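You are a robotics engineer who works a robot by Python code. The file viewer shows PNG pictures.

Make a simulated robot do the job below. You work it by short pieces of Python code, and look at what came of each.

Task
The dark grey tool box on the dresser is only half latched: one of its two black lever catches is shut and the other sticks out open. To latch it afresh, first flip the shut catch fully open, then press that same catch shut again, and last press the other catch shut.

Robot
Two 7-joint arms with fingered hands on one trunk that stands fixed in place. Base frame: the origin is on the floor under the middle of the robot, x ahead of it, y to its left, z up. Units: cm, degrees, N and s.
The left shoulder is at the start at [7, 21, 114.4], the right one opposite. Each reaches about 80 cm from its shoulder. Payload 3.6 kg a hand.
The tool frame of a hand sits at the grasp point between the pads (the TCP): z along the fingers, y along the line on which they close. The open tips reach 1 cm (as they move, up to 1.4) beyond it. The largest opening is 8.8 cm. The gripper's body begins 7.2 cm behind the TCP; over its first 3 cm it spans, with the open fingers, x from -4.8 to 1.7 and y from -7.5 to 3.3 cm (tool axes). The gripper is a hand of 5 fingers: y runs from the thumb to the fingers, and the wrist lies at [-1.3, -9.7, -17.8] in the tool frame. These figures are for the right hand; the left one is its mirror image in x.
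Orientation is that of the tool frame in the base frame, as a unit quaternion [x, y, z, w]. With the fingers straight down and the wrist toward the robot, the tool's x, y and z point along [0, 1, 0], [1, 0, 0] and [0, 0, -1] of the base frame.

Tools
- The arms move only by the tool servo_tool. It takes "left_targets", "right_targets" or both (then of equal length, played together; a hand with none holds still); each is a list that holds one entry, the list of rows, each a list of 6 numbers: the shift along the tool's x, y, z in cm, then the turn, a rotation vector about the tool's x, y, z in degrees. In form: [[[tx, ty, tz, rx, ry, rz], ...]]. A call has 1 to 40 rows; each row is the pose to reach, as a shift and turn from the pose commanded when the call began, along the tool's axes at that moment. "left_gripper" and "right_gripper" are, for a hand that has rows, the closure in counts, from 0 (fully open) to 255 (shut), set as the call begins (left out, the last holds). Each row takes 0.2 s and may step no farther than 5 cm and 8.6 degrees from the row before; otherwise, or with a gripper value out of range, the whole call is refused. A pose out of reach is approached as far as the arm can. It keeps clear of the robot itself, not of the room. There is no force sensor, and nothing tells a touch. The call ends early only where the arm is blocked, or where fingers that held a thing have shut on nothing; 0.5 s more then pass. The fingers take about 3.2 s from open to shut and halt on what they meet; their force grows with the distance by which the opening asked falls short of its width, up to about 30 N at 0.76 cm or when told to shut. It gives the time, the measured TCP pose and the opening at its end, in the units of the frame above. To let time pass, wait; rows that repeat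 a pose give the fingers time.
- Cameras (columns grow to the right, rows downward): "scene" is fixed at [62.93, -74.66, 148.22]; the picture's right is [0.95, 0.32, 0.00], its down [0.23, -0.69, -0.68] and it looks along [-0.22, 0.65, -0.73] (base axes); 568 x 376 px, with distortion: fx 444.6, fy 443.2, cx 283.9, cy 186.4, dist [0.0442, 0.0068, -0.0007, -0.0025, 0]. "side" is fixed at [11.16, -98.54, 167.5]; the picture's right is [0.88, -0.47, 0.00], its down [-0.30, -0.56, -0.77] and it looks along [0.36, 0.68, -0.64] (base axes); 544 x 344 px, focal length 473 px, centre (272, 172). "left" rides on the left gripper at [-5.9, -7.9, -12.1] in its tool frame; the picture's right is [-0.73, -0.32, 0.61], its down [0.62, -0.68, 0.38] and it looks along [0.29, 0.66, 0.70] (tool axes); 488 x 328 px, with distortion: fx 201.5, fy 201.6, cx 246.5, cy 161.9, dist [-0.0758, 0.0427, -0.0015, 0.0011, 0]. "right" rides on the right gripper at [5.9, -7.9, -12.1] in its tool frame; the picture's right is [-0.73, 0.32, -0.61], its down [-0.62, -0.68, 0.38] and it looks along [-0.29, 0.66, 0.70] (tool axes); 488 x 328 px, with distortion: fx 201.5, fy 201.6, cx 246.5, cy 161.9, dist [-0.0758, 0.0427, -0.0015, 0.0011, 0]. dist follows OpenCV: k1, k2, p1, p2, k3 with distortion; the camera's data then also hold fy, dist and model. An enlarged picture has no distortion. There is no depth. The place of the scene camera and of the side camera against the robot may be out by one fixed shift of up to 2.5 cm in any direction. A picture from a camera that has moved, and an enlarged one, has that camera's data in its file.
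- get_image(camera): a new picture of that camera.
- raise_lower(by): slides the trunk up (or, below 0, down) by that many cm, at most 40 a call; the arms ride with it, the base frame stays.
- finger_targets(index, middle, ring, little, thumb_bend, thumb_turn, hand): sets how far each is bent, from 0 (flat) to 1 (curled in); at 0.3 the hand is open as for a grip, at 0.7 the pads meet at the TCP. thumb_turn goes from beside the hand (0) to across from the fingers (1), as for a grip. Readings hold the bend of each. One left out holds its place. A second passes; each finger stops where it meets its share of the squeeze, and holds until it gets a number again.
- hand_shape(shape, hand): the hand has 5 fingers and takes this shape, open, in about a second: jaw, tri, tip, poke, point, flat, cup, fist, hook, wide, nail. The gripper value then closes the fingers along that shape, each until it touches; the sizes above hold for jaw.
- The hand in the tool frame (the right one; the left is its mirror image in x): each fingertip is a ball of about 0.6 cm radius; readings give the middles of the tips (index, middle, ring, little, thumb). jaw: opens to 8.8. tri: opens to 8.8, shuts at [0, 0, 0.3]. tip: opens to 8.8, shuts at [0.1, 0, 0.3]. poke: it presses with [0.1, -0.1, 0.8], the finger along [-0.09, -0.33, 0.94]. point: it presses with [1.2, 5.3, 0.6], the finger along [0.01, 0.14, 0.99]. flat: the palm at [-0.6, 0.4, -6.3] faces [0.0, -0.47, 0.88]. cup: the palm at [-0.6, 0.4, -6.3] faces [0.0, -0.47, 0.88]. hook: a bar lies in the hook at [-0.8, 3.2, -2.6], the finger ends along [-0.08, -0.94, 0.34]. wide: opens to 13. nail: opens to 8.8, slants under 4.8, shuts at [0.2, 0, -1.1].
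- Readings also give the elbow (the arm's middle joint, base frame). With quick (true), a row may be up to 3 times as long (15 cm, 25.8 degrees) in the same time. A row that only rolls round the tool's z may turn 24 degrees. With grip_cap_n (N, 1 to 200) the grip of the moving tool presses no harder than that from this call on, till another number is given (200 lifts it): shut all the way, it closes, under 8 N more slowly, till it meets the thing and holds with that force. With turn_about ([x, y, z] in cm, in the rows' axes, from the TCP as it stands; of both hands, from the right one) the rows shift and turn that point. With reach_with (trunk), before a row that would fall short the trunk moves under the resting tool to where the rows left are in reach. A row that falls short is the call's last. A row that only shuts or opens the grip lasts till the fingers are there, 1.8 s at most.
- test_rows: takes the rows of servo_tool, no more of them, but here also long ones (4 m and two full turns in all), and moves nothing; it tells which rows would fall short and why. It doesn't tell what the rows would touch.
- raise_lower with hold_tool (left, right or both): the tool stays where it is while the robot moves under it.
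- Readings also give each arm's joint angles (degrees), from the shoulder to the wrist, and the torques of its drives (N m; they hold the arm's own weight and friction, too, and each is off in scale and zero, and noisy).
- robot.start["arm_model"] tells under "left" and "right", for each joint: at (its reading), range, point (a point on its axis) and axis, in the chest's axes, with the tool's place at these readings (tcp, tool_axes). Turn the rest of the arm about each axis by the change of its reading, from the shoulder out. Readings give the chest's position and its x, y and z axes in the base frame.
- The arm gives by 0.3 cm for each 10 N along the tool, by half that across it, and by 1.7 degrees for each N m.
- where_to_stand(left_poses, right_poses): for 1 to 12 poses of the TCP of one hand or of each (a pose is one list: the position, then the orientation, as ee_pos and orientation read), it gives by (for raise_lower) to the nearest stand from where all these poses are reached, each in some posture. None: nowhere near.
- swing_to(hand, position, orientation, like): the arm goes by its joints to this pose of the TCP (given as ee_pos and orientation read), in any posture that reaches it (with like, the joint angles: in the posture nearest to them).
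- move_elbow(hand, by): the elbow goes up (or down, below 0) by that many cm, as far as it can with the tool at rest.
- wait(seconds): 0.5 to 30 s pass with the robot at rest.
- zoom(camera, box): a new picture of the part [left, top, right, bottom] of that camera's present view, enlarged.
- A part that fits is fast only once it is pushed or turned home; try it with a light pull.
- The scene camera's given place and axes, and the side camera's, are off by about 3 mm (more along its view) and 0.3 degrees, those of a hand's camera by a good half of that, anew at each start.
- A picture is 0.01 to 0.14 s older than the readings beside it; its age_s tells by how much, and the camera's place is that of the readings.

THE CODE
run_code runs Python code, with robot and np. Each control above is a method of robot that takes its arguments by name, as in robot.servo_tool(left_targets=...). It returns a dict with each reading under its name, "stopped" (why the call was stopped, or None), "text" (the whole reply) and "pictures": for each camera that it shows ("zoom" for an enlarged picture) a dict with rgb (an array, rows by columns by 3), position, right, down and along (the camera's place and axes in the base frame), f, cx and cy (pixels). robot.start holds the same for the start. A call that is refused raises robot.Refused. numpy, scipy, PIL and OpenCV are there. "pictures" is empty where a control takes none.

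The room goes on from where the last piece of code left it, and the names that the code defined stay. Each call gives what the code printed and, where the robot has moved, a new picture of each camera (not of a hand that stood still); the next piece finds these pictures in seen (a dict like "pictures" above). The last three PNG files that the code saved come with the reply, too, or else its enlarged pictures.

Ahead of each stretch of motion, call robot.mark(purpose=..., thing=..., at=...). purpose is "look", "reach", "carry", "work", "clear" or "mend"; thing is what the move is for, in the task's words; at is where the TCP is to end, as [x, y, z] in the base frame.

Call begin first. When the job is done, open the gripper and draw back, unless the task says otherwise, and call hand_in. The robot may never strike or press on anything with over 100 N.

Request:
begin()

```text
The code runs in /workdir/runs/start0.
clock: 0.0
left_ee_pos: [56.2, -8.64, 111.54]
left_orientation: [0.707, 0.707, 0.0, -0.001]
left_finger_gap: 8.75
left_shape: jaw
left_bend: [0.3, 0.3, 0.3, 0.3, 0.3, 0.97]
left_fingertips: [[-0.49, 4.92, 0.11], [0.91, 5.04, 0.27], [2.3, 5.02, -0.01], [3.57, 4.82, -1.59], [-0.01, -4.99, 0.07]]
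left_joint angles: [115.2, 3.1, -96.0, 76.4, 80.0, -80.8, 74.8]
left_joint torques: [14.7, 1.52, 3.56, -2.77, -0.55, 0.48, -0.1]
left_elbow: [35.08, 19.9, 127.28]
right_ee_pos: [35.12, -44.8, 107.32]
right_orientation: [0.707, 0.708, 0.0, -0.001]
right_finger_gap: 8.74
right_shape: jaw
right_bend: [0.3, 0.3, 0.3, 0.3, 0.3, 0.97]
right_fingertips: [[0.51, 4.94, 0.22], [-0.89, 5.04, 0.33], [-2.28, 4.99, -0.05], [-3.66, 4.78, -1.51], [0.02, -5.03, 0.15]]
right_joint angles: [44.1, 129.3, -43.4, 125.5, 111.9, -43.8, 7.8]
right_joint torques: [2.3, 6.49, 6.01, -3.54, -0.07, 0.59, 0.06]
right_elbow: [-3.82, -46.01, 128.5]
trunk travel left (down, up): [-68.0, 26.0]
chest position: [0.21, -0.14, 114.46]
chest axes: [[1.0, -0.0004, -0.0019], [0.0004, 1.0, 0.0018], [0.0019, -0.0018, 1.0]]
at 0 s; pictures: scene, right, left, side
```

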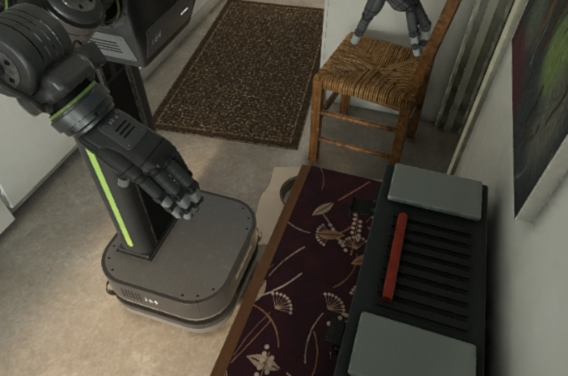

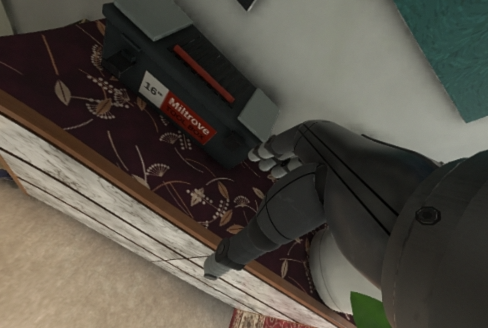

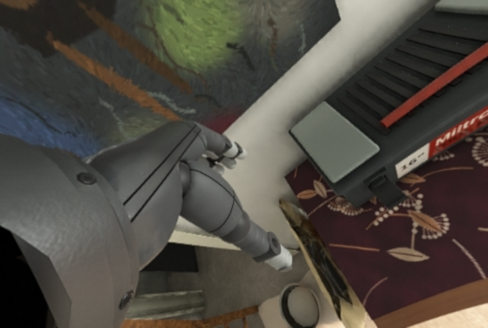

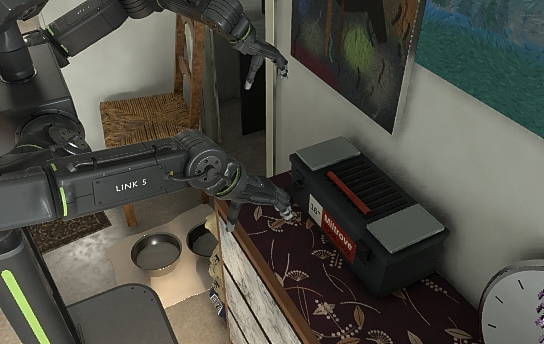

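```python
from PIL import Image
import cv2
print(robot.start.keys())
def sv(p,name,g=1.0):
    a=p['rgb'].astype(float)/255
    a=(a**g*255).clip(0,255).astype(np.uint8)
    Image.fromarray(a).save(name)
Z={}
def zm(cam,box,name,g=0.6):
    r=robot.zoom(camera=cam,box=box)
    p=r['pictures']['zoom']; Z[name]=p
    sv(p,name+'.png',g)
    print(name,p['rgb'].shape,{k:v for k,v in p.items() if k!='rgb'})
    return p
zm('scene',[300,170,420,376],'s1')
zm('side',[280,160,400,300],'d1')
zm('left',[330,140,450,230],'l1')
print(robot.start['arm_model'])
```

```text
dict_keys(['stopped', 'text', 'clock', 'left_ee_pos', 'left_orientation', 'left_finger_gap', 'left_shape', 'left_bend', 'left_fingertips', 'left_joint angles', 'left_joint torques', 'left_elbow', 'right_ee_pos', 'right_orientation', 'right_finger_gap', 'right_shape', 'right_bend', 'right_fingertips', 'right_joint angles', 'right_joint torques', 'right_elbow', 'trunk travel left (down, up)', 'chest position', 'chest axes', 'pictures', 'arm_model'])
s1 (377, 568, 3) {'position': array([ 62.93, -74.66, 148.22]), 'right': array([0.9482, 0.3176, 0.    ]), 'down': array([ 0.2324, -0.6939, -0.6815]), 'along': array([-0.2165,  0.6462, -0.7318]), 'f': 815.5, 'cx': 144.5, 'cy': 30.1, 'age_s': 0.03}
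d1 (344, 544, 3) {'position': array([ 11.16, -98.54, 167.5 ]), 'right': array([ 0.8807, -0.4737,  0.    ]), 'down': array([-0.3031, -0.5635, -0.7685]), 'along': array([ 0.364 ,  0.6768, -0.6398]), 'f': 1161.2, 'cx': 104.9, 'cy': 29.5, 'age_s': 0.041}
l1 (327, 488, 3) {'position': array([ 48.34, -14.55, 123.53]), 'right': array([-0.3234, -0.7258, -0.6072]), 'down': array([-0.6818,  0.6237, -0.3824]), 'along': array([ 0.6563,  0.2903, -0.6965]), 'f': 711.4, 'cx': -274.8, 'cy': 78.8, 'age_s': 0.03}
{'left': {'at': [115.21, 3.07, -96.04, 76.36, 79.95, -80.84, 74.78], 'range': [[-66.0, 170.0], [-23.0, 147.0], [-147.0, 147.0], [2.0, 144.0], [-164.0, 164.0], [-81.0, 81.0], [-172.0, 172.0]], 'point': [[6.78, 14.44, 0.0], [6.78, 21.23, -0.01], [15.09, 21.73, 3.92], [34.74, 20.01, 12.88], [40.06, 11.97, 14.44], [46.07, -6.89, 15.08], [49.39, -6.9, 10.69]], 'axis': [[0.0, -1.0, 0.0018], [-0.4277, 0.0016, 0.9039], [-0.9026, -0.0544, -0.427], [0.4202, 0.1034, -0.9015], [-0.3034, 0.9523, -0.0322], [-0.7688, -0.2646, -0.5822], [-0.6041, 0.0016, 0.7969]], 'slides': [False, False, False, False, False, False, False], 'tcp': [55.81, -8.19, -2.68], 'tool_axes': [[-0.0007, 1.0, -0.0026], [1.0, 0.0007, 0.0028], [0.0028, -0.0026, -1.0]]}, 'right': {'at': [44.07, 129.28, -43.38, 125.46, 111.89, -43.79, 7.82], 'range': [[-66.0, 170.0], [-23.0, 147.0], [-147.0, 147.0], [2.0, 144.0], [-164.0, 164.0], [-81.0, 81.0], [-172.0, 172.0]], 'point': [[6.78, -14.03, 0.05], [6.78, -20.83, 0.06], [2.72, -27.94, 4.26], [-4.16, -45.81, 14.4], [5.45, -47.5, 14.19], [24.91, -45.62, 10.99], [28.23, -45.63, 6.6]], 'axis': [[0.0, -1.0, 0.0018], [-0.7171, -0.0012, -0.6969], [-0.4412, -0.7733, 0.4554], [0.1005, 0.4617, 0.8813], [0.9823, 0.0947, -0.1616], [0.1092, -0.9905, 0.0835], [0.6038, -0.0006, -0.7971]], 'slides':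 [False, False, False, False, False, False, False], 'tcp': [34.64, -44.38, -6.77], 'tool_axes': [[-0.0008, 1.0, -0.0014], [1.0, 0.0008, 0.0025], [0.0025, -0.0014, -1.0]]}}
at 0 s; pictures: s1.png, d1.png, l1.png
```

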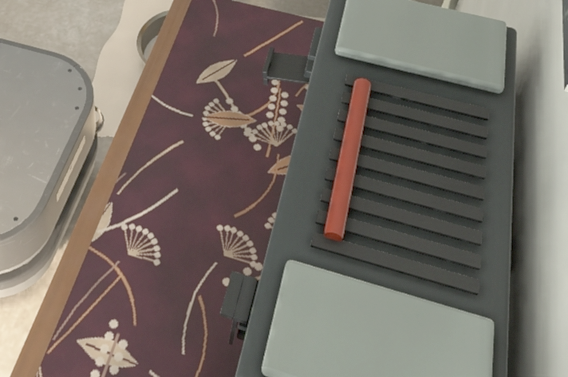

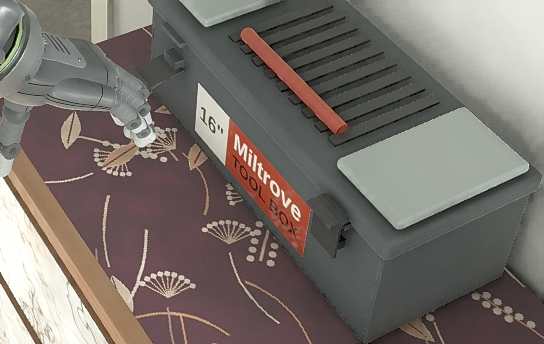

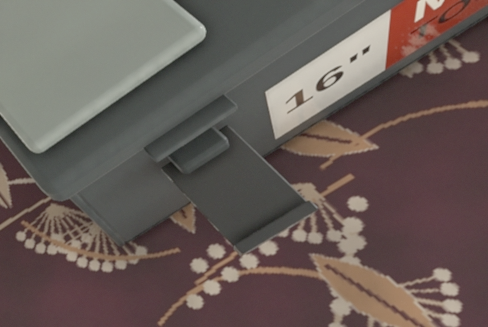

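```python
zm('scene',[305,305,365,355],'s2',0.5)
zm('side',[340,230,390,275],'d2',0.5)
zm('right',[195,115,265,170],'r2',0.5)
```

```text
s2 (377, 568, 3) {'position': array([ 62.93, -74.66, 148.22]), 'right': array([0.9482, 0.3176, 0.    ]), 'down': array([ 0.2324, -0.6939, -0.6815]), 'along': array([-0.2165,  0.6462, -0.7318]), 'f': 3373.5, 'cx': -103.3, 'cy': -900.1, 'age_s': 0.03}
d2 (344, 544, 3) {'position': array([ 11.16, -98.54, 167.5 ]), 'right': array([ 0.8807, -0.4737,  0.    ]), 'down': array([-0.3031, -0.5635, -0.7685]), 'along': array([ 0.364 ,  0.6768, -0.6398]), 'f': 3612.5, 'cx': -438.9, 'cy': -443.4, 'age_s': 0.041}
r2 (327, 488, 3) {'position': array([ 27.06, -39.04, 119.38]), 'right': array([ 0.3234, -0.727 ,  0.6057]), 'down': array([-0.6808, -0.6232, -0.3847]), 'along': array([ 0.6572, -0.288 , -0.6966]), 'f': 1189.6, 'cx': 342.6, 'cy': 279.0, 'age_s': 0.028}
at 0 s; pictures: s2.png, d2.png, r2.png
```

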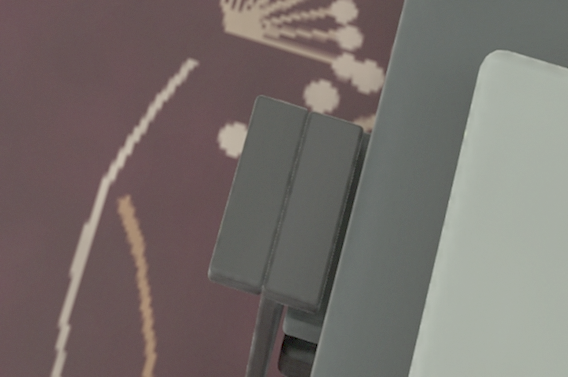

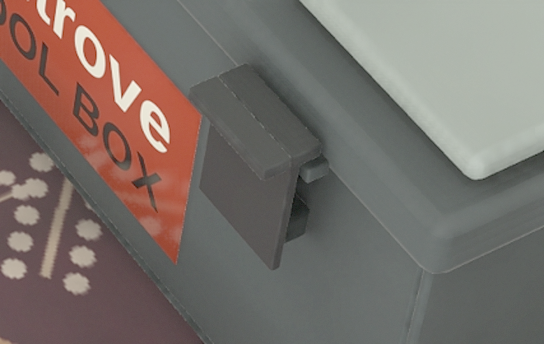

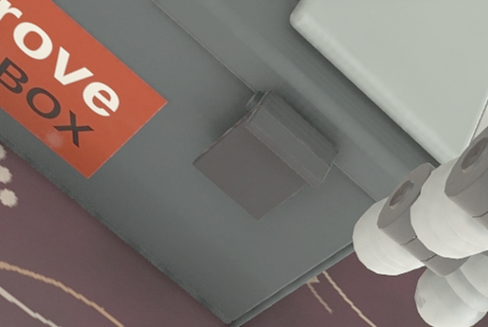

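```python
zm('scene',[335,185,395,230],'s3',0.5)
zm('side',[275,165,325,210],'d3',0.5)
zm('right',[90,35,160,90],'r3',0.5)
```

```text
s3 (377, 568, 3) {'position': array([ 62.93, -74.66, 148.22]), 'right': array([0.9482, 0.3176, 0.    ]), 'down': array([ 0.2324, -0.6939, -0.6815]), 'along': array([-0.2165,  0.6462, -0.7318]), 'f': 3711.5, 'cx': -392.8, 'cy': 11.4, 'age_s': 0.03}
d3 (344, 544, 3) {'position': array([ 11.16, -98.54, 167.5 ]), 'right': array([ 0.8807, -0.4737,  0.    ]), 'down': array([-0.3031, -0.5635, -0.7685]), 'along': array([ 0.364 ,  0.6768, -0.6398]), 'f': 3612.5, 'cx': 58.0, 'cy': 53.5, 'age_s': 0.041}
r3 (327, 488, 3) {'position': array([ 27.06, -39.04, 119.38]), 'right': array([ 0.3234, -0.727 ,  0.6057]), 'down': array([-0.6808, -0.6232, -0.3847]), 'along': array([ 0.6572, -0.288 , -0.6966]), 'f': 1143.8, 'cx': 954.8, 'cy': 743.0, 'age_s': 0.028}
at 0 s; pictures: s3.png, d3.png, r3.png
```

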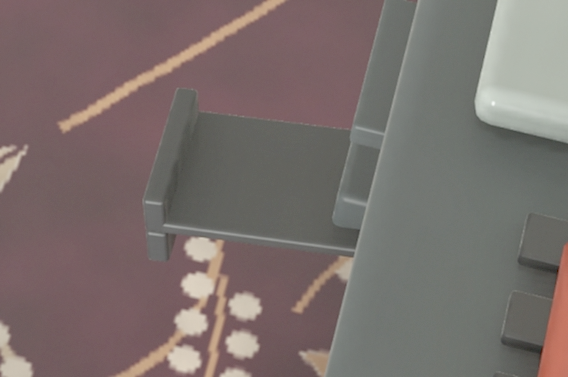

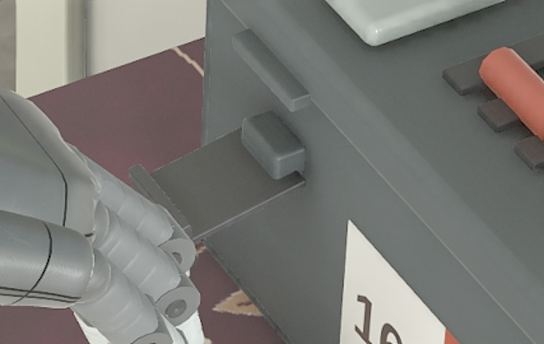

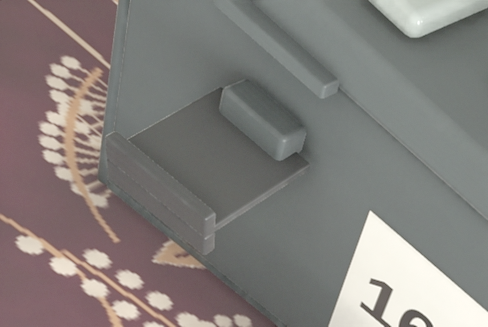

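```python
def show(name,scale=2,lo=None,hi=None,crop=None,out=None):
    p=Z[name]; a=p['rgb'].astype(float)
    if lo is None: lo=np.percentile(a,1)
    if hi is None: hi=np.percentile(a,70)*1.5
    a=((a-lo)/(hi-lo)).clip(0,1)**0.8
    a=cv2.resize((a*255).astype(np.uint8),None,fx=scale,fy=scale,interpolation=cv2.INTER_CUBIC)
    Image.fromarray(a).save((out or name)+'_b.png')
import os
def zq(cam,box,name):
    r=robot.zoom(camera=cam,box=box); p=r['pictures']['zoom']; Z[name]=p; print(name,p['f'],p['cx'],p['cy'],p['rgb'].shape); return p
zq('left',[355,160,415,210],'l2')
show('l2');show('r3');show('s3')
```

```text
l2 1273.9 -654.6 11.8 (327, 488, 3)
at 0 s; pictures: l2_b.png, r3_b.png, s3_b.png
```

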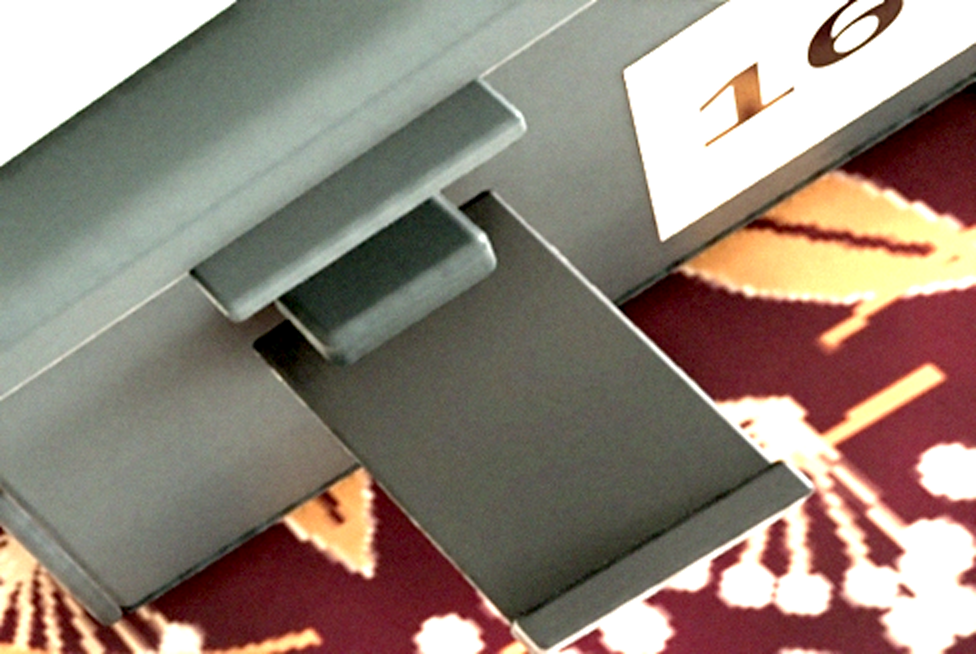

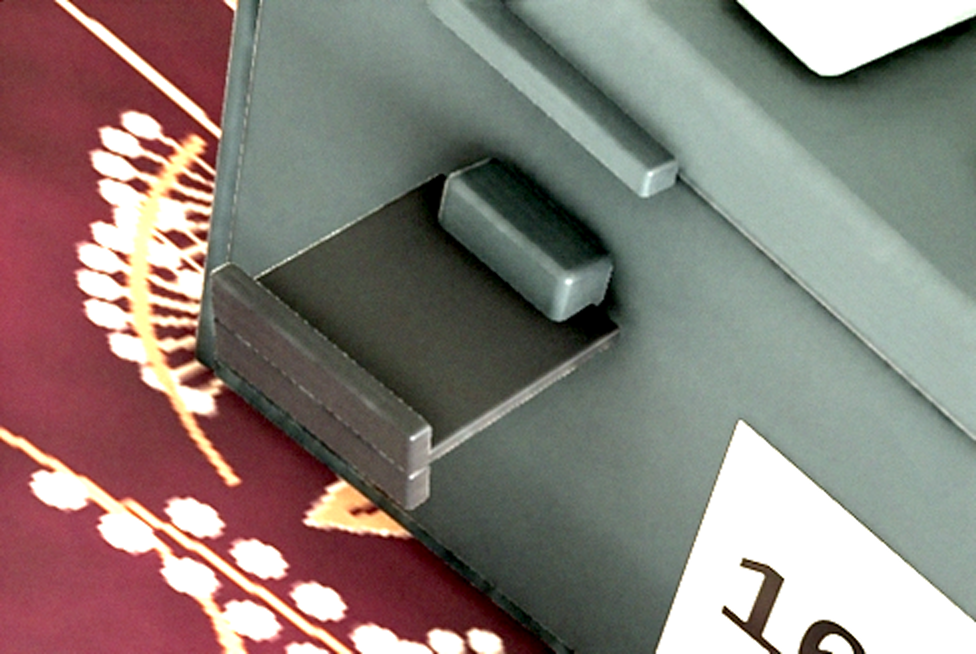

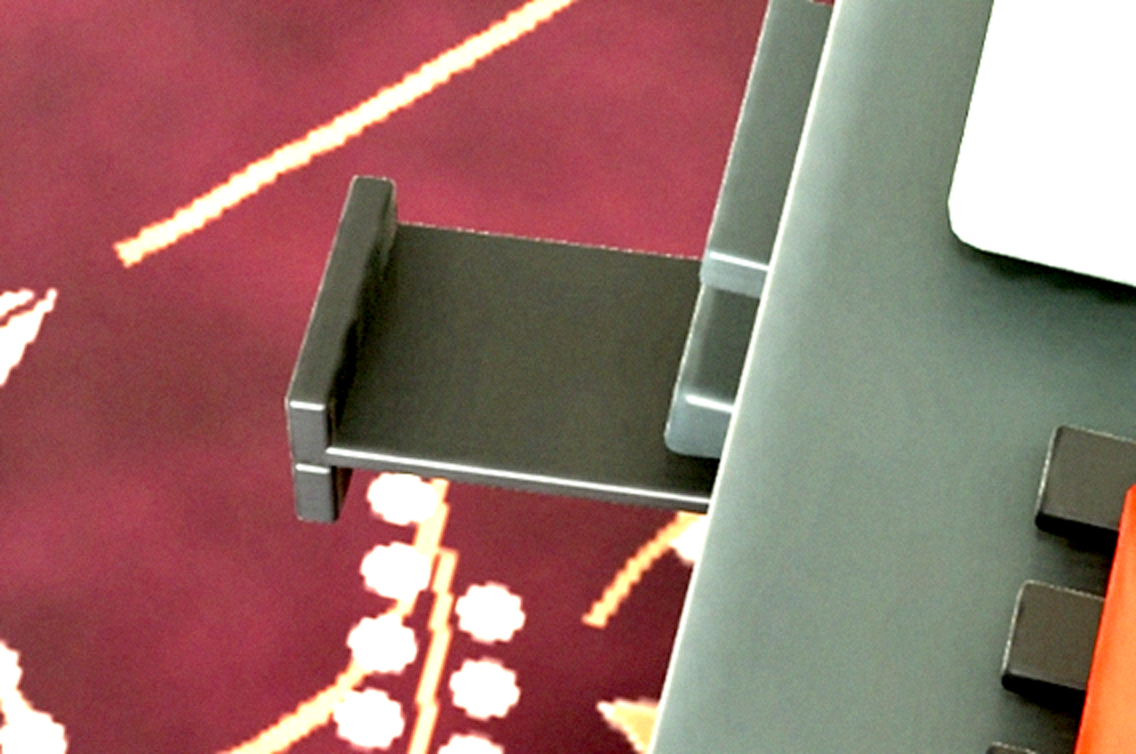

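```python
def ray(p,u,v):
    d=np.array(p['along'])+np.array(p['right'])*(u-p['cx'])/p['f']+np.array(p['down'])*(v-p['cy'])/p['f']
    return np.array(p['position'],float),d/np.linalg.norm(d)
SH=np.zeros(3)
def tri(obs,sc=2):
    A=np.zeros((3,3));b=np.zeros(3);R=[]
    for n,u,v in obs:
        o,d=ray(Z[n],(u+.5)/sc-.5,(v+.5)/sc-.5)
        if n[0] in 'sd': o=o+SH
        M=np.eye(3)-np.outer(d,d);A+=M;b+=M@o;R.append((o,M))
    x=np.linalg.solve(A,b)
    return x.round(2),[round(float(np.linalg.norm(M@(x-o))),2) for o,M in R]
def proj(n,x,sc=2):
    p=Z[n];o=np.array(p['position'])+(SH if n[0] in 'sd' else 0)
    d=np.array(x)-o
    z=d@p['along']
    return np.array([(d@p['right']/z*p['f']+p['cx']+.5)*sc-.5,(d@p['down']/z*p['f']+p['cy']+.5)*sc-.5])
print('label TL',tri([('l2',624,70),('r3',740,421)]))
print('hook near out top',tri([('l2',811,489),('r3',413,437)]),tri([('l2',811,489),('r3',413,437),('s3',289,403)]))
print('hook far out top',tri([('l2',539,650),('r3',213,271)]),tri([('l2',539,650),('r3',213,271),('s3',355,178)]))
print('plate rear near',tri([('l2',490,191),('r3',619,327)]))
print('keeper near front top',tri([('l2',518,117),('r3',650,172)]))
print('boss near front top',tri([('l2',482,240),('r3',567,281)]))
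show('s2');show('d2');show('r2')
```

```text
label TL (array([ 61.88, -23.  ,  83.84]), [0.07, 0.07])
hook near out top (array([ 56.48, -20.73,  83.88]), [0.07, 0.07]) (array([ 56.77, -20.47,  84.11]), [0.39, 0.45, 0.78])
hook far out top (array([ 56.46, -17.16,  83.94]), [0.08, 0.08]) (array([ 56.75, -16.91,  84.12]), [0.4, 0.42, 0.76])
plate rear near (array([ 61.44, -20.72,  84.07]), [0.06, 0.06])
keeper near front top (array([ 60.64, -20.92,  88.19]), [0.03, 0.03])
boss near front top (array([ 60.7 , -20.09,  84.86]), [0.07, 0.07])
at 0 s; pictures: s2_b.png, d2_b.png, r2_b.png
```

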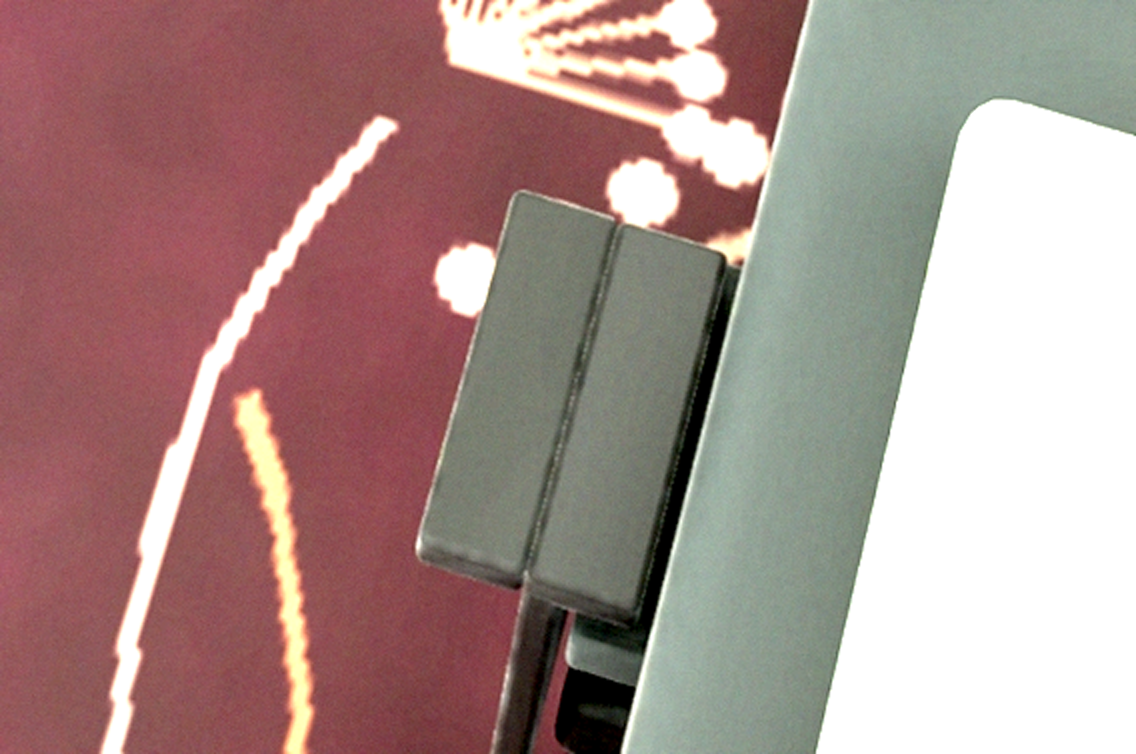

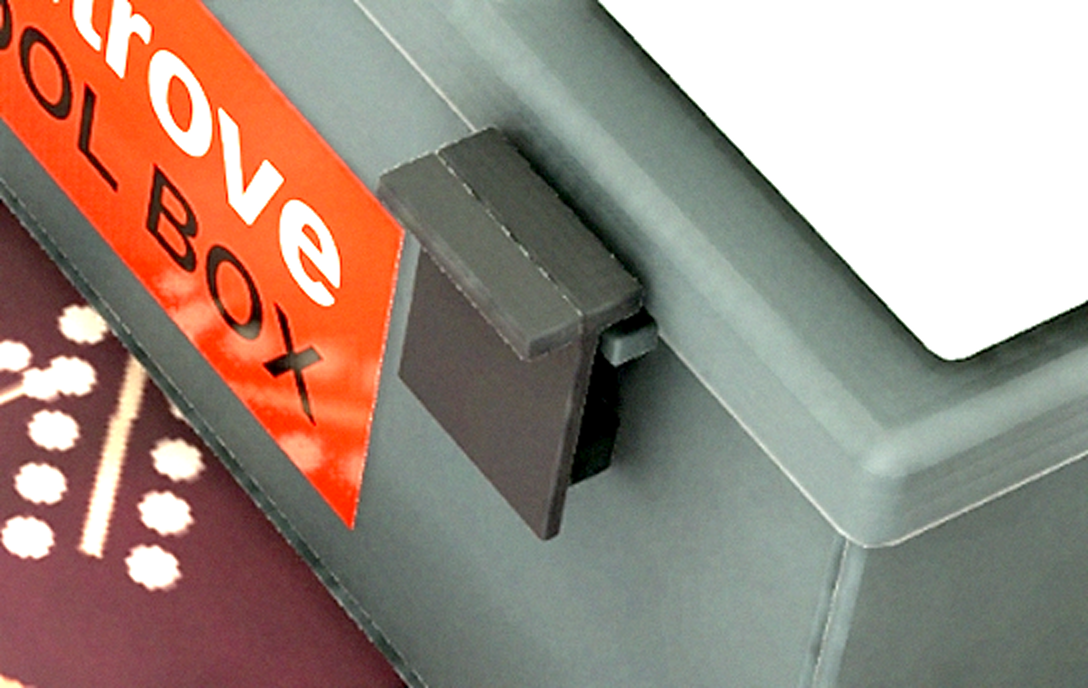

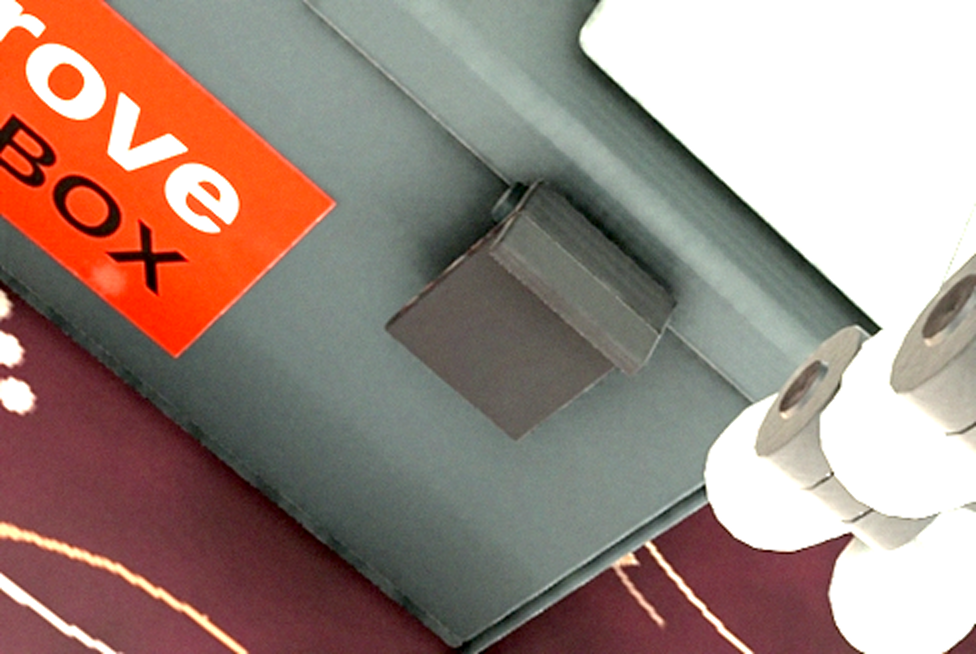

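```python
show('d3')
zq('right',[80,0,290,180],'r4'); show('r4',hi=140)
zq('left',[280,70,488,240],'l4'); show('l4',hi=140)
```

```text
r4 355.2 356.8 294.0 (327, 488, 3)
l4 376.8 2.8 176.4 (327, 488, 3)
at 0 s; pictures: d3_b.png, r4_b.png, l4_b.png
```

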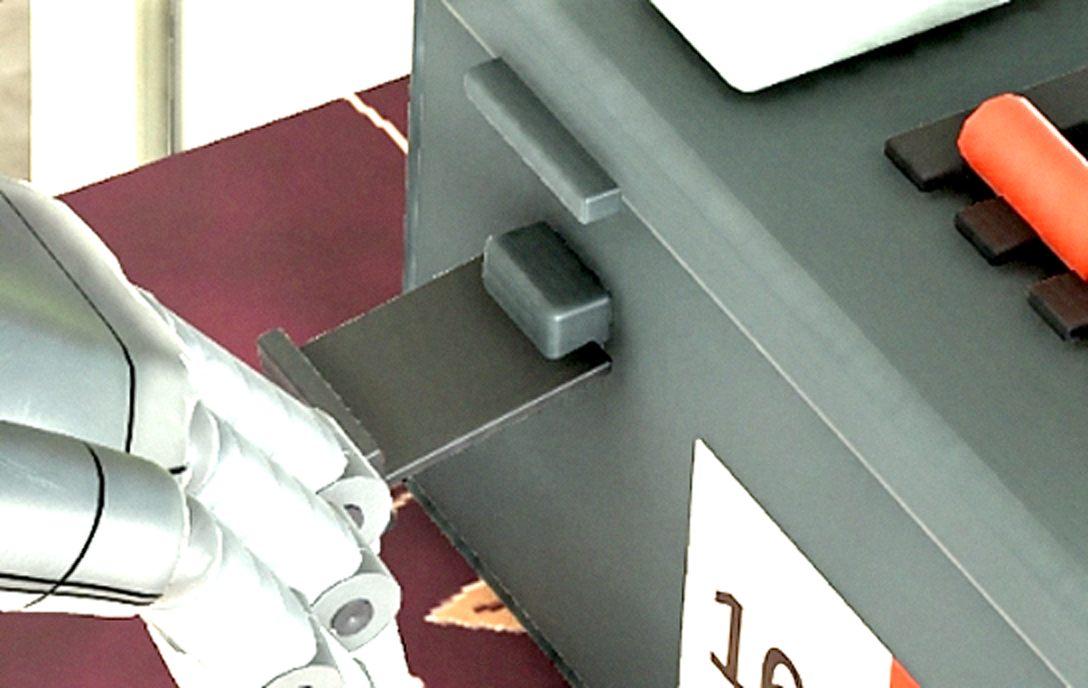

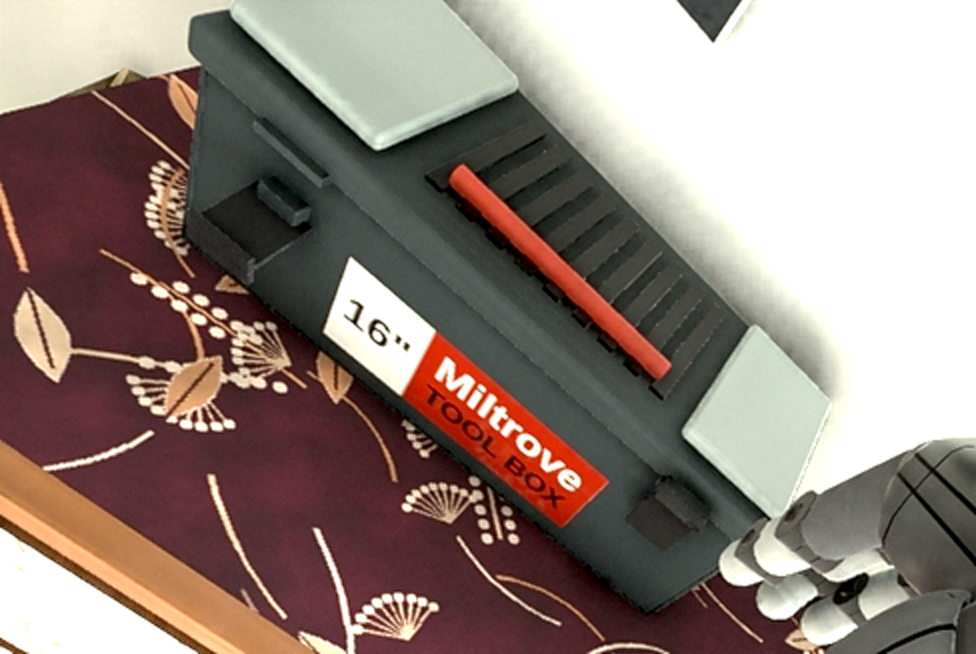

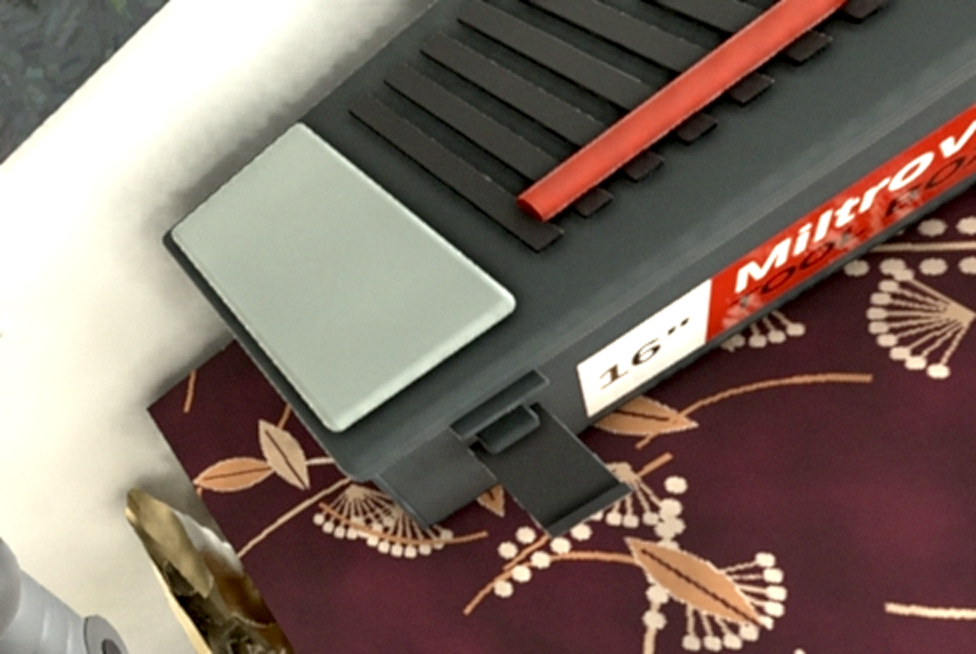

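```python
from scipy.optimize import least_squares
P={
'labelTL':[('l2',624,70),('r3',740,421),('d3',698,439)],
'hookNear':[('l2',811,489),('r3',413,437),('s3',289,403)],
'hookFar':[('l2',539,650),('r3',213,271),('s3',355,178),('d3',258,338)],
'plateRearNear':[('l2',490,191),('r3',619,327),('d3',610,361)],
'keeperNear':[('l2',518,117),('r3',650,172),('d3',587,201),('s3',706,254)],
'bossNear':[('l2',482,240),('r3',567,281),('d3',555,317),('s3',680,398)],
'labelBR':[('r2',177,357),('d2',353,528)],
'tabFarTop':[('r2',492,247),('d2',380,177),('s2',514,192)],
'tabNearTop':[('r2',639,367),('d2',528,342),('s2',418,545)],
'hookFarInTop':[('r2',541,180),('d2',492,127),('s2',727,254)],
'hookNearInTop':[('r2',679,299),('d2',642,288),('s2',637,609)],
'plateBotFar':[('r2',387,328),('d2',399,375)],
'plateBotNear':[('r2',517,440),('d2',545,540)],
'tabOpenNearBot':[('r3',408,509),('s3',298,519)],
'leafTip':[('l4',626,539),('r4',221,357)],
'leafTip2':[('l4',760,618),('r4',165,417)],
'lidplateFR':[('l4',513,302),('r4',377,140)],
'boxBotL':[('l2',115,622),('r3',203,367)],
}
def res(s):
    global SH
    r=[]
    for k,o in P.items():
        if not any(n[0] in 'sd' for n,_,_ in o): continue
        SH=s
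        A=np.zeros((3,3));b=np.zeros(3);R=[]
        for n,u,v in o:
            oo,d=ray(Z[n],(u+.5)/2-.5,(v+.5)/2-.5)
            if n[0] in 'sd': oo=oo+s
            M=np.eye(3)-np.outer(d,d);A+=M;b+=M@oo;R.append((oo,M))
        x=np.linalg.solve(A,b)
        for oo,M in R: r+=list(M@(x-oo))
    return np.array(r)
s=least_squares(res,np.zeros(3)); SH=s.x; print(SH)
for k,o in P.items(): print(k,tri(o))
```

```text
[-1.10492992 -0.19406931 -0.73932632]
labelTL (array([ 62.01, -23.03,  83.56]), [0.07, 0.17, 0.13])
hookNear (array([ 56.33, -20.73,  84.16]), [0.14, 0.13, 0.11])
hookFar (array([ 56.4 , -17.23,  83.94]), [0.12, 0.11, 0.31, 0.39])
plateRearNear (array([ 61.6 , -20.75,  83.74]), [0.07, 0.2, 0.15])
keeperNear (array([ 60.55, -21.  ,  88.21]), [0.12, 0.07, 0.39, 0.32])
bossNear (array([ 60.6 , -20.16,  84.92]), [0.14, 0.08, 0.37, 0.32])
labelBR (array([ 61.88, -43.33,  76.62]), [0.03, 0.03])
tabFarTop (array([ 58.92, -45.43,  88.8 ]), [0.18, 0.32, 0.42])
tabNearTop (array([ 58.93, -49.01,  88.91]), [0.14, 0.29, 0.39])
hookFarInTop (array([ 60.92, -45.49,  88.96]), [0.13, 0.32, 0.42])
hookNearInTop (array([ 60.92, -49.03,  89.03]), [0.12, 0.3, 0.4])
plateBotFar (array([ 60.13, -45.65,  83.73]), [0.01, 0.01])
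plateBotNear (array([ 60.13, -49.2 ,  83.74]), [0.01, 0.01])
tabOpenNearBot (array([ 56.54, -20.72,  82.22]), [0.1, 0.1])
leafTip (array([ 56.63, -20.24,  74.76]), [0.14, 0.14])
leafTip2 (array([ 51.19, -21.62,  74.77]), [0.41, 0.41])
lidplateFR (array([ 62.95, -21.77,  90.94]), [0.05, 0.05])
boxBotL (array([ 61.92, -13.13,  74.81]), [0.11, 0.11])
at 0 s; pictures: none, as the robot has not moved
```

```python
from scipy.spatial.transform import Rotation as Ro, Slerp
def onz(n,u,v,z,sc=2):
    o,d=ray(Z[n],(u+.5)/sc-.5,(v+.5)/sc-.5)
    if n[0] in 'sd': o=o+SH
    return (o+d*(z-o[2])/d[2]).round(2)
print('cloth edge',onz('r4',0,443,74.8),onz('r4',325,652,74.8),'wood edge',onz('r4',0,492,74.8))
print('lid rear',onz('s1',517,35,90,1),onz('s1',510,370,90,1),'lid front',onz('s1',330,0,89.5,1),onz('s1',236,376,89.5,1))
print('dresser rear',onz('d1',505,268,74.8,1),onz('d1',543,303,74.8,1))
R0=np.array([[0,1,0],[1,0,0],[0,0,-1.]]).T
def Rt(pitch,yaw=0,roll=0):
    return Ro.from_euler('z',yaw,degrees=True)*Ro.from_euler('x',roll,degrees=True)*Ro.from_euler('y',-pitch,degrees=True)*Ro.from_matrix(R0)
cmd=[np.array(robot.start['right_ee_pos']),Ro.from_quat(robot.start['right_orientation'])]
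TIP=np.array([1.2,5.22,0.0])
def rows_of(poses):
    p0,r0=cmd
    return [[float(x) for x in list(r0.inv().apply(p-p0))+list((r0.inv()*r).as_rotvec(degrees=True))] for p,r in poses]
def tp(tip,R): return (np.array(tip,float)-R.apply(TIP),R)
for pitch,yaw in [(45,0),(45,-10),(50,0),(35,0)]:
    R=Rt(pitch,yaw)
    ps=[tp(t,R) for t in [(58.5,-47.3,93),(59.4,-47.3,89.4),(56.5,-47.3,84.5),(54,-47.3,83),(56.3,-47.3,81.3),(59.5,-47.3,88),(53,-47,87),(53,-19,81.5),(56.3,-19,81.3),(59.5,-19,88),(48,-22,95)]]
    print(pitch,yaw,robot.test_rows(right_targets=[rows_of(ps)])['text'])
```

```text
cloth edge [ 44.2  -18.31  74.8 ] [ 44.65 -36.75  74.8 ] wood edge [ 42.16 -20.28  74.8 ]
lid rear [ 78.85 -13.37  90.  ] [ 79.1 -46.6  90. ] lid front [ 61.05 -13.8   89.5 ] [ 61.17 -52.85  89.5 ]
dresser rear [ 79.83 -52.87  74.8 ] [ 80.07 -57.8   74.8 ]
45 0 every row is in reach
right fingertips at the last pose, as now bent (base frame): [[47.8, -22.6, 94.7], [47.9, -24.0, 94.8], [47.7, -25.4, 95.0], [46.4, -26.7, 96.0], [40.7, -23.1, 87.8]]
45 -10 every row is in reach
right fingertips at the last pose, as now bent (base frame): [[47.6, -22.5, 94.8], [47.5, -23.9, 94.8], [47.1, -25.3, 95.0], [45.6, -26.3, 96.0], [40.6, -21.8, 87.8]]
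50 0 every row is in reach
right fingertips at the last pose, as now bent (base frame): [[47.8, -22.6, 94.7], [47.9, -24.0, 94.8], [47.7, -25.4, 94.9], [46.3, -26.7, 95.8], [41.4, -23.1, 87.2]]
35 0 right hand would fall short: row 11 (row 11: joint 4 at its end (1 is at the shoulder); short by 1.3 cm and 0.0 degrees; the last pose is in reach with the trunk moved by 5.0 cm; with reach_with the robot looks for a place from which the rows are in reach)
right fingertips at the last pose, as now bent (base frame): [[47.7, -22.6, 94.8], [47.8, -24.0, 94.7], [47.7, -25.4, 95.0], [46.6, -26.7, 96.2], [39.5, -23.1, 89.2]]
at 0 s; pictures: scene, side
```

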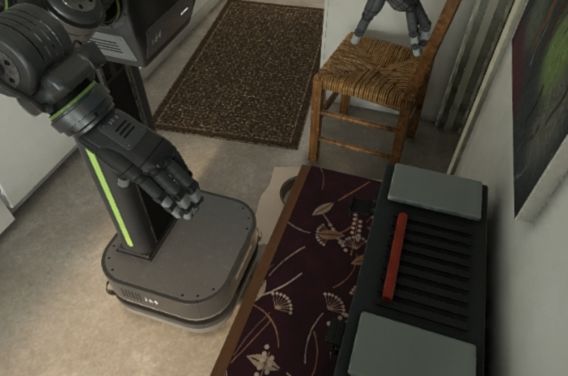

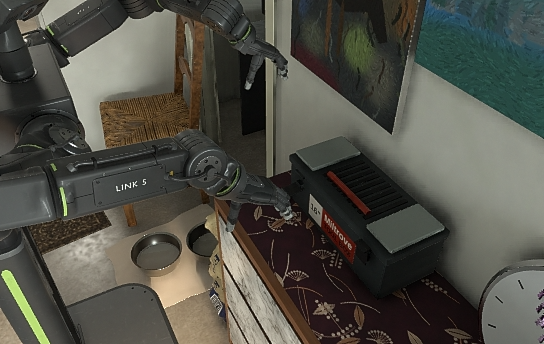

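```python
RW=Rt(45)
goal=np.array([58.6,-47.6,91.3])
robot.mark(purpose='reach',thing='the shut catch',at=[float(x) for x in tp(goal,RW)[0]])
r=robot.hand_shape(shape='point',hand='right')
print(r['text'])
TIP=np.array(r['right_fingertips'][0])
def state(r):
    R=Ro.from_quat(r['right_orientation']);p=np.array(r['right_ee_pos'])
    tips=p+R.apply(np.array(r['right_fingertips']))
    print('stopped',r['stopped'],'clock',r['clock'],'tcp err',(p-cmd[0]).round(2),'rot err',(R*cmd[1].inv()).as_rotvec(degrees=True).round(2))
    print('tips',tips.round(2).tolist());print('bend',r['right_bend'],'idx',r['right_fingertips'][0])
    print('q',r['right_joint angles'],'tau',r['right_joint torques'],'elbow',r['right_elbow'],'chest',r['chest position'])
    return tips
def play(poses,**k):
    global last
    r=robot.servo_tool(right_targets=[rows_of(poses)],**k)
    cmd[0],cmd[1]=poses[-1]
    last=r; state(r); return r
t0=cmd[0]+cmd[1].apply(TIP)
sl=Slerp([0,1],Ro.concatenate([cmd[1],RW]))
N=11
ps=[]
for i in range(1,N+1):
    s=i/N; s=s*s*(3-2*s)
    ps.append(tp(t0+(goal-t0)*s,sl(s)))
t=robot.test_rows(right_targets=[rows_of(ps)])['text'];print(t)
if t.startswith('every'): r=play(ps)
```

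```text
clock: 1.6
left_ee_pos: [56.16, -8.61, 111.56]
left_orientation: [0.707, 0.707, 0.0, -0.001]
left_finger_gap: 8.75
left_shape: jaw
left_bend: [0.3, 0.3, 0.3, 0.3, 0.3, 0.97]
left_fingertips: [[-0.49, 4.92, 0.11], [0.91, 5.04, 0.27], [2.3, 5.02, -0.01], [3.57, 4.82, -1.59], [-0.01, -4.99, 0.07]]
left_joint angles: [115.2, 3.1, -96.0, 76.4, 80.0, -80.9, 74.7]
left_joint torques: [14.62, 1.55, 3.58, -3.03, -0.52, 0.48, -0.06]
left_elbow: [35.08, 19.9, 127.28]
right_ee_pos: [35.07, -44.78, 107.34]
right_orientation: [0.707, 0.708, 0.001, -0.002]
right_finger_gap: 0.0
right_shape: point
right_bend: [0.27, 0.98, 0.97, 0.95, 0.98, 0.55]
right_fingertips: [[1.06, 5.39, -0.04], [-0.84, -0.6, -4.65], [-2.11, -0.89, -4.87], [-3.19, -0.9, -5.08], [1.62, 2.92, -2.28]]
right_joint angles: [44.2, 129.3, -43.4, 125.5, 112.0, -43.9, 7.8]
right_joint torques: [2.44, 6.71, 6.17, -3.58, -0.08, 0.54, 0.09]
right_elbow: [-3.93, -46.15, 128.69]
trunk travel left (down, up): [-68.0, 26.0]
chest position: [0.21, -0.14, 114.46]
chest axes: [[1.0, 0.0, -0.0019], [0.0, 1.0, 0.0018], [0.0019, -0.0018, 1.0]]
every row is in reach
right fingertips at the last pose, as now bent (base frame): [[58.5, -47.4, 91.4], [51.0, -49.3, 90.4], [50.6, -50.6, 90.5], [50.4, -51.7, 90.6], [55.1, -46.9, 91.3]]
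stopped None clock 4.5 tcp err [-0.11  0.16 -0.03] rot err [ 0.21  0.28 -0.09]
tips [[58.49, -47.47, 91.25], [50.84, -49.28, 90.6], [50.48, -50.55, 90.61], [50.2, -51.61, 90.85], [54.9, -46.96, 90.89]]
bend [0.29, 1.0, 1.0, 1.0, 0.99, 0.87] idx [1.05, 5.37, -0.05]
q [101.2, 81.4, -143.8, 93.4, -71.4, -36.1, 165.8] tau [9.14, -2.12, 6.23, -1.05, -0.12, -0.36, 0.06] elbow [13.64, -50.87, 113.1] chest [0.21, -0.15, 114.45]
at 5 s; pictures: scene, right, side
```

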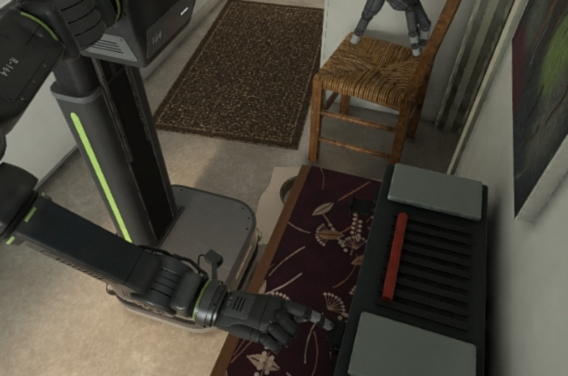

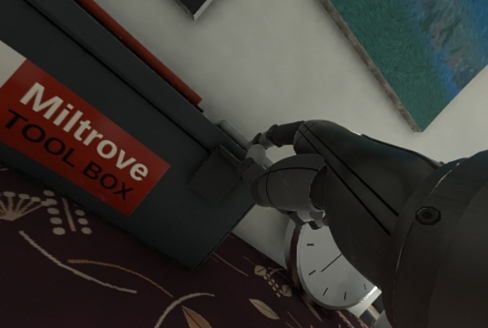

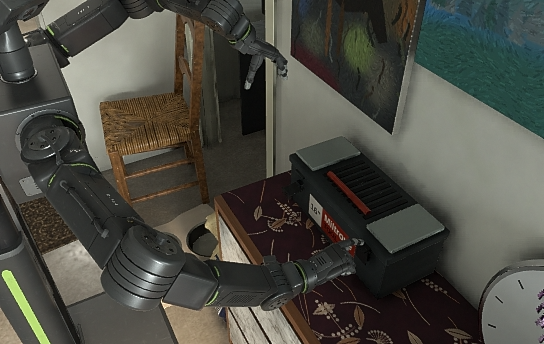

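```python
zq('right',[180,115,300,210],'r5');zq('scene',[295,300,365,355],'s5');zq('side',[335,228,385,272],'d5')
show('r5');show('s5');show('d5')
tips=state(last)
for n in ['r5','s5','d5']: print(n,proj(n,tips[0]),proj(n,tips[4]),proj(n,[58.92,-45.43,88.8]),proj(n,[58.93,-49.01,88.9]))
```

```text
r5 686.7 266.9 161.3 (327, 488, 3)
s5 3069.0 -33.8 -784.4 (377, 568, 3)
d5 3694.6 -416.0 -437.8 (344, 544, 3)
stopped None clock 4.5 tcp err [-0.11  0.16 -0.03] rot err [ 0.21  0.28 -0.09]
tips [[58.49, -47.47, 91.25], [50.84, -49.28, 90.6], [50.48, -50.55, 90.61], [50.2, -51.61, 90.85], [54.9, -46.96, 90.89]]
bend [0.29, 1.0, 1.0, 1.0, 0.99, 0.87] idx [1.05, 5.37, -0.05]
q [101.2, 81.4, -143.8, 93.4, -71.4, -36.1, 165.8] tau [9.14, -2.12, 6.23, -1.05, -0.12, -0.36, 0.06] elbow [13.64, -50.87, 113.1] chest [0.21, -0.15, 114.45]
r5 [569.67669105 212.01773268] [588.09943973 252.75045396] [331.10367606 248.33727665] [532.23761432 404.72906447]
s5 [503.45084736 342.73995562] [163.66361781 205.08610013] [579.25739496 285.14249118] [489.93710119 605.27941123]
d5 [517.62242388 186.80738303] [275.71418018 274.6111753 ] [435.27822154 197.92559945] [590.73891722 365.62257652]
at 5 s; pictures: r5_b.png, s5_b.png, d5_b.png
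```

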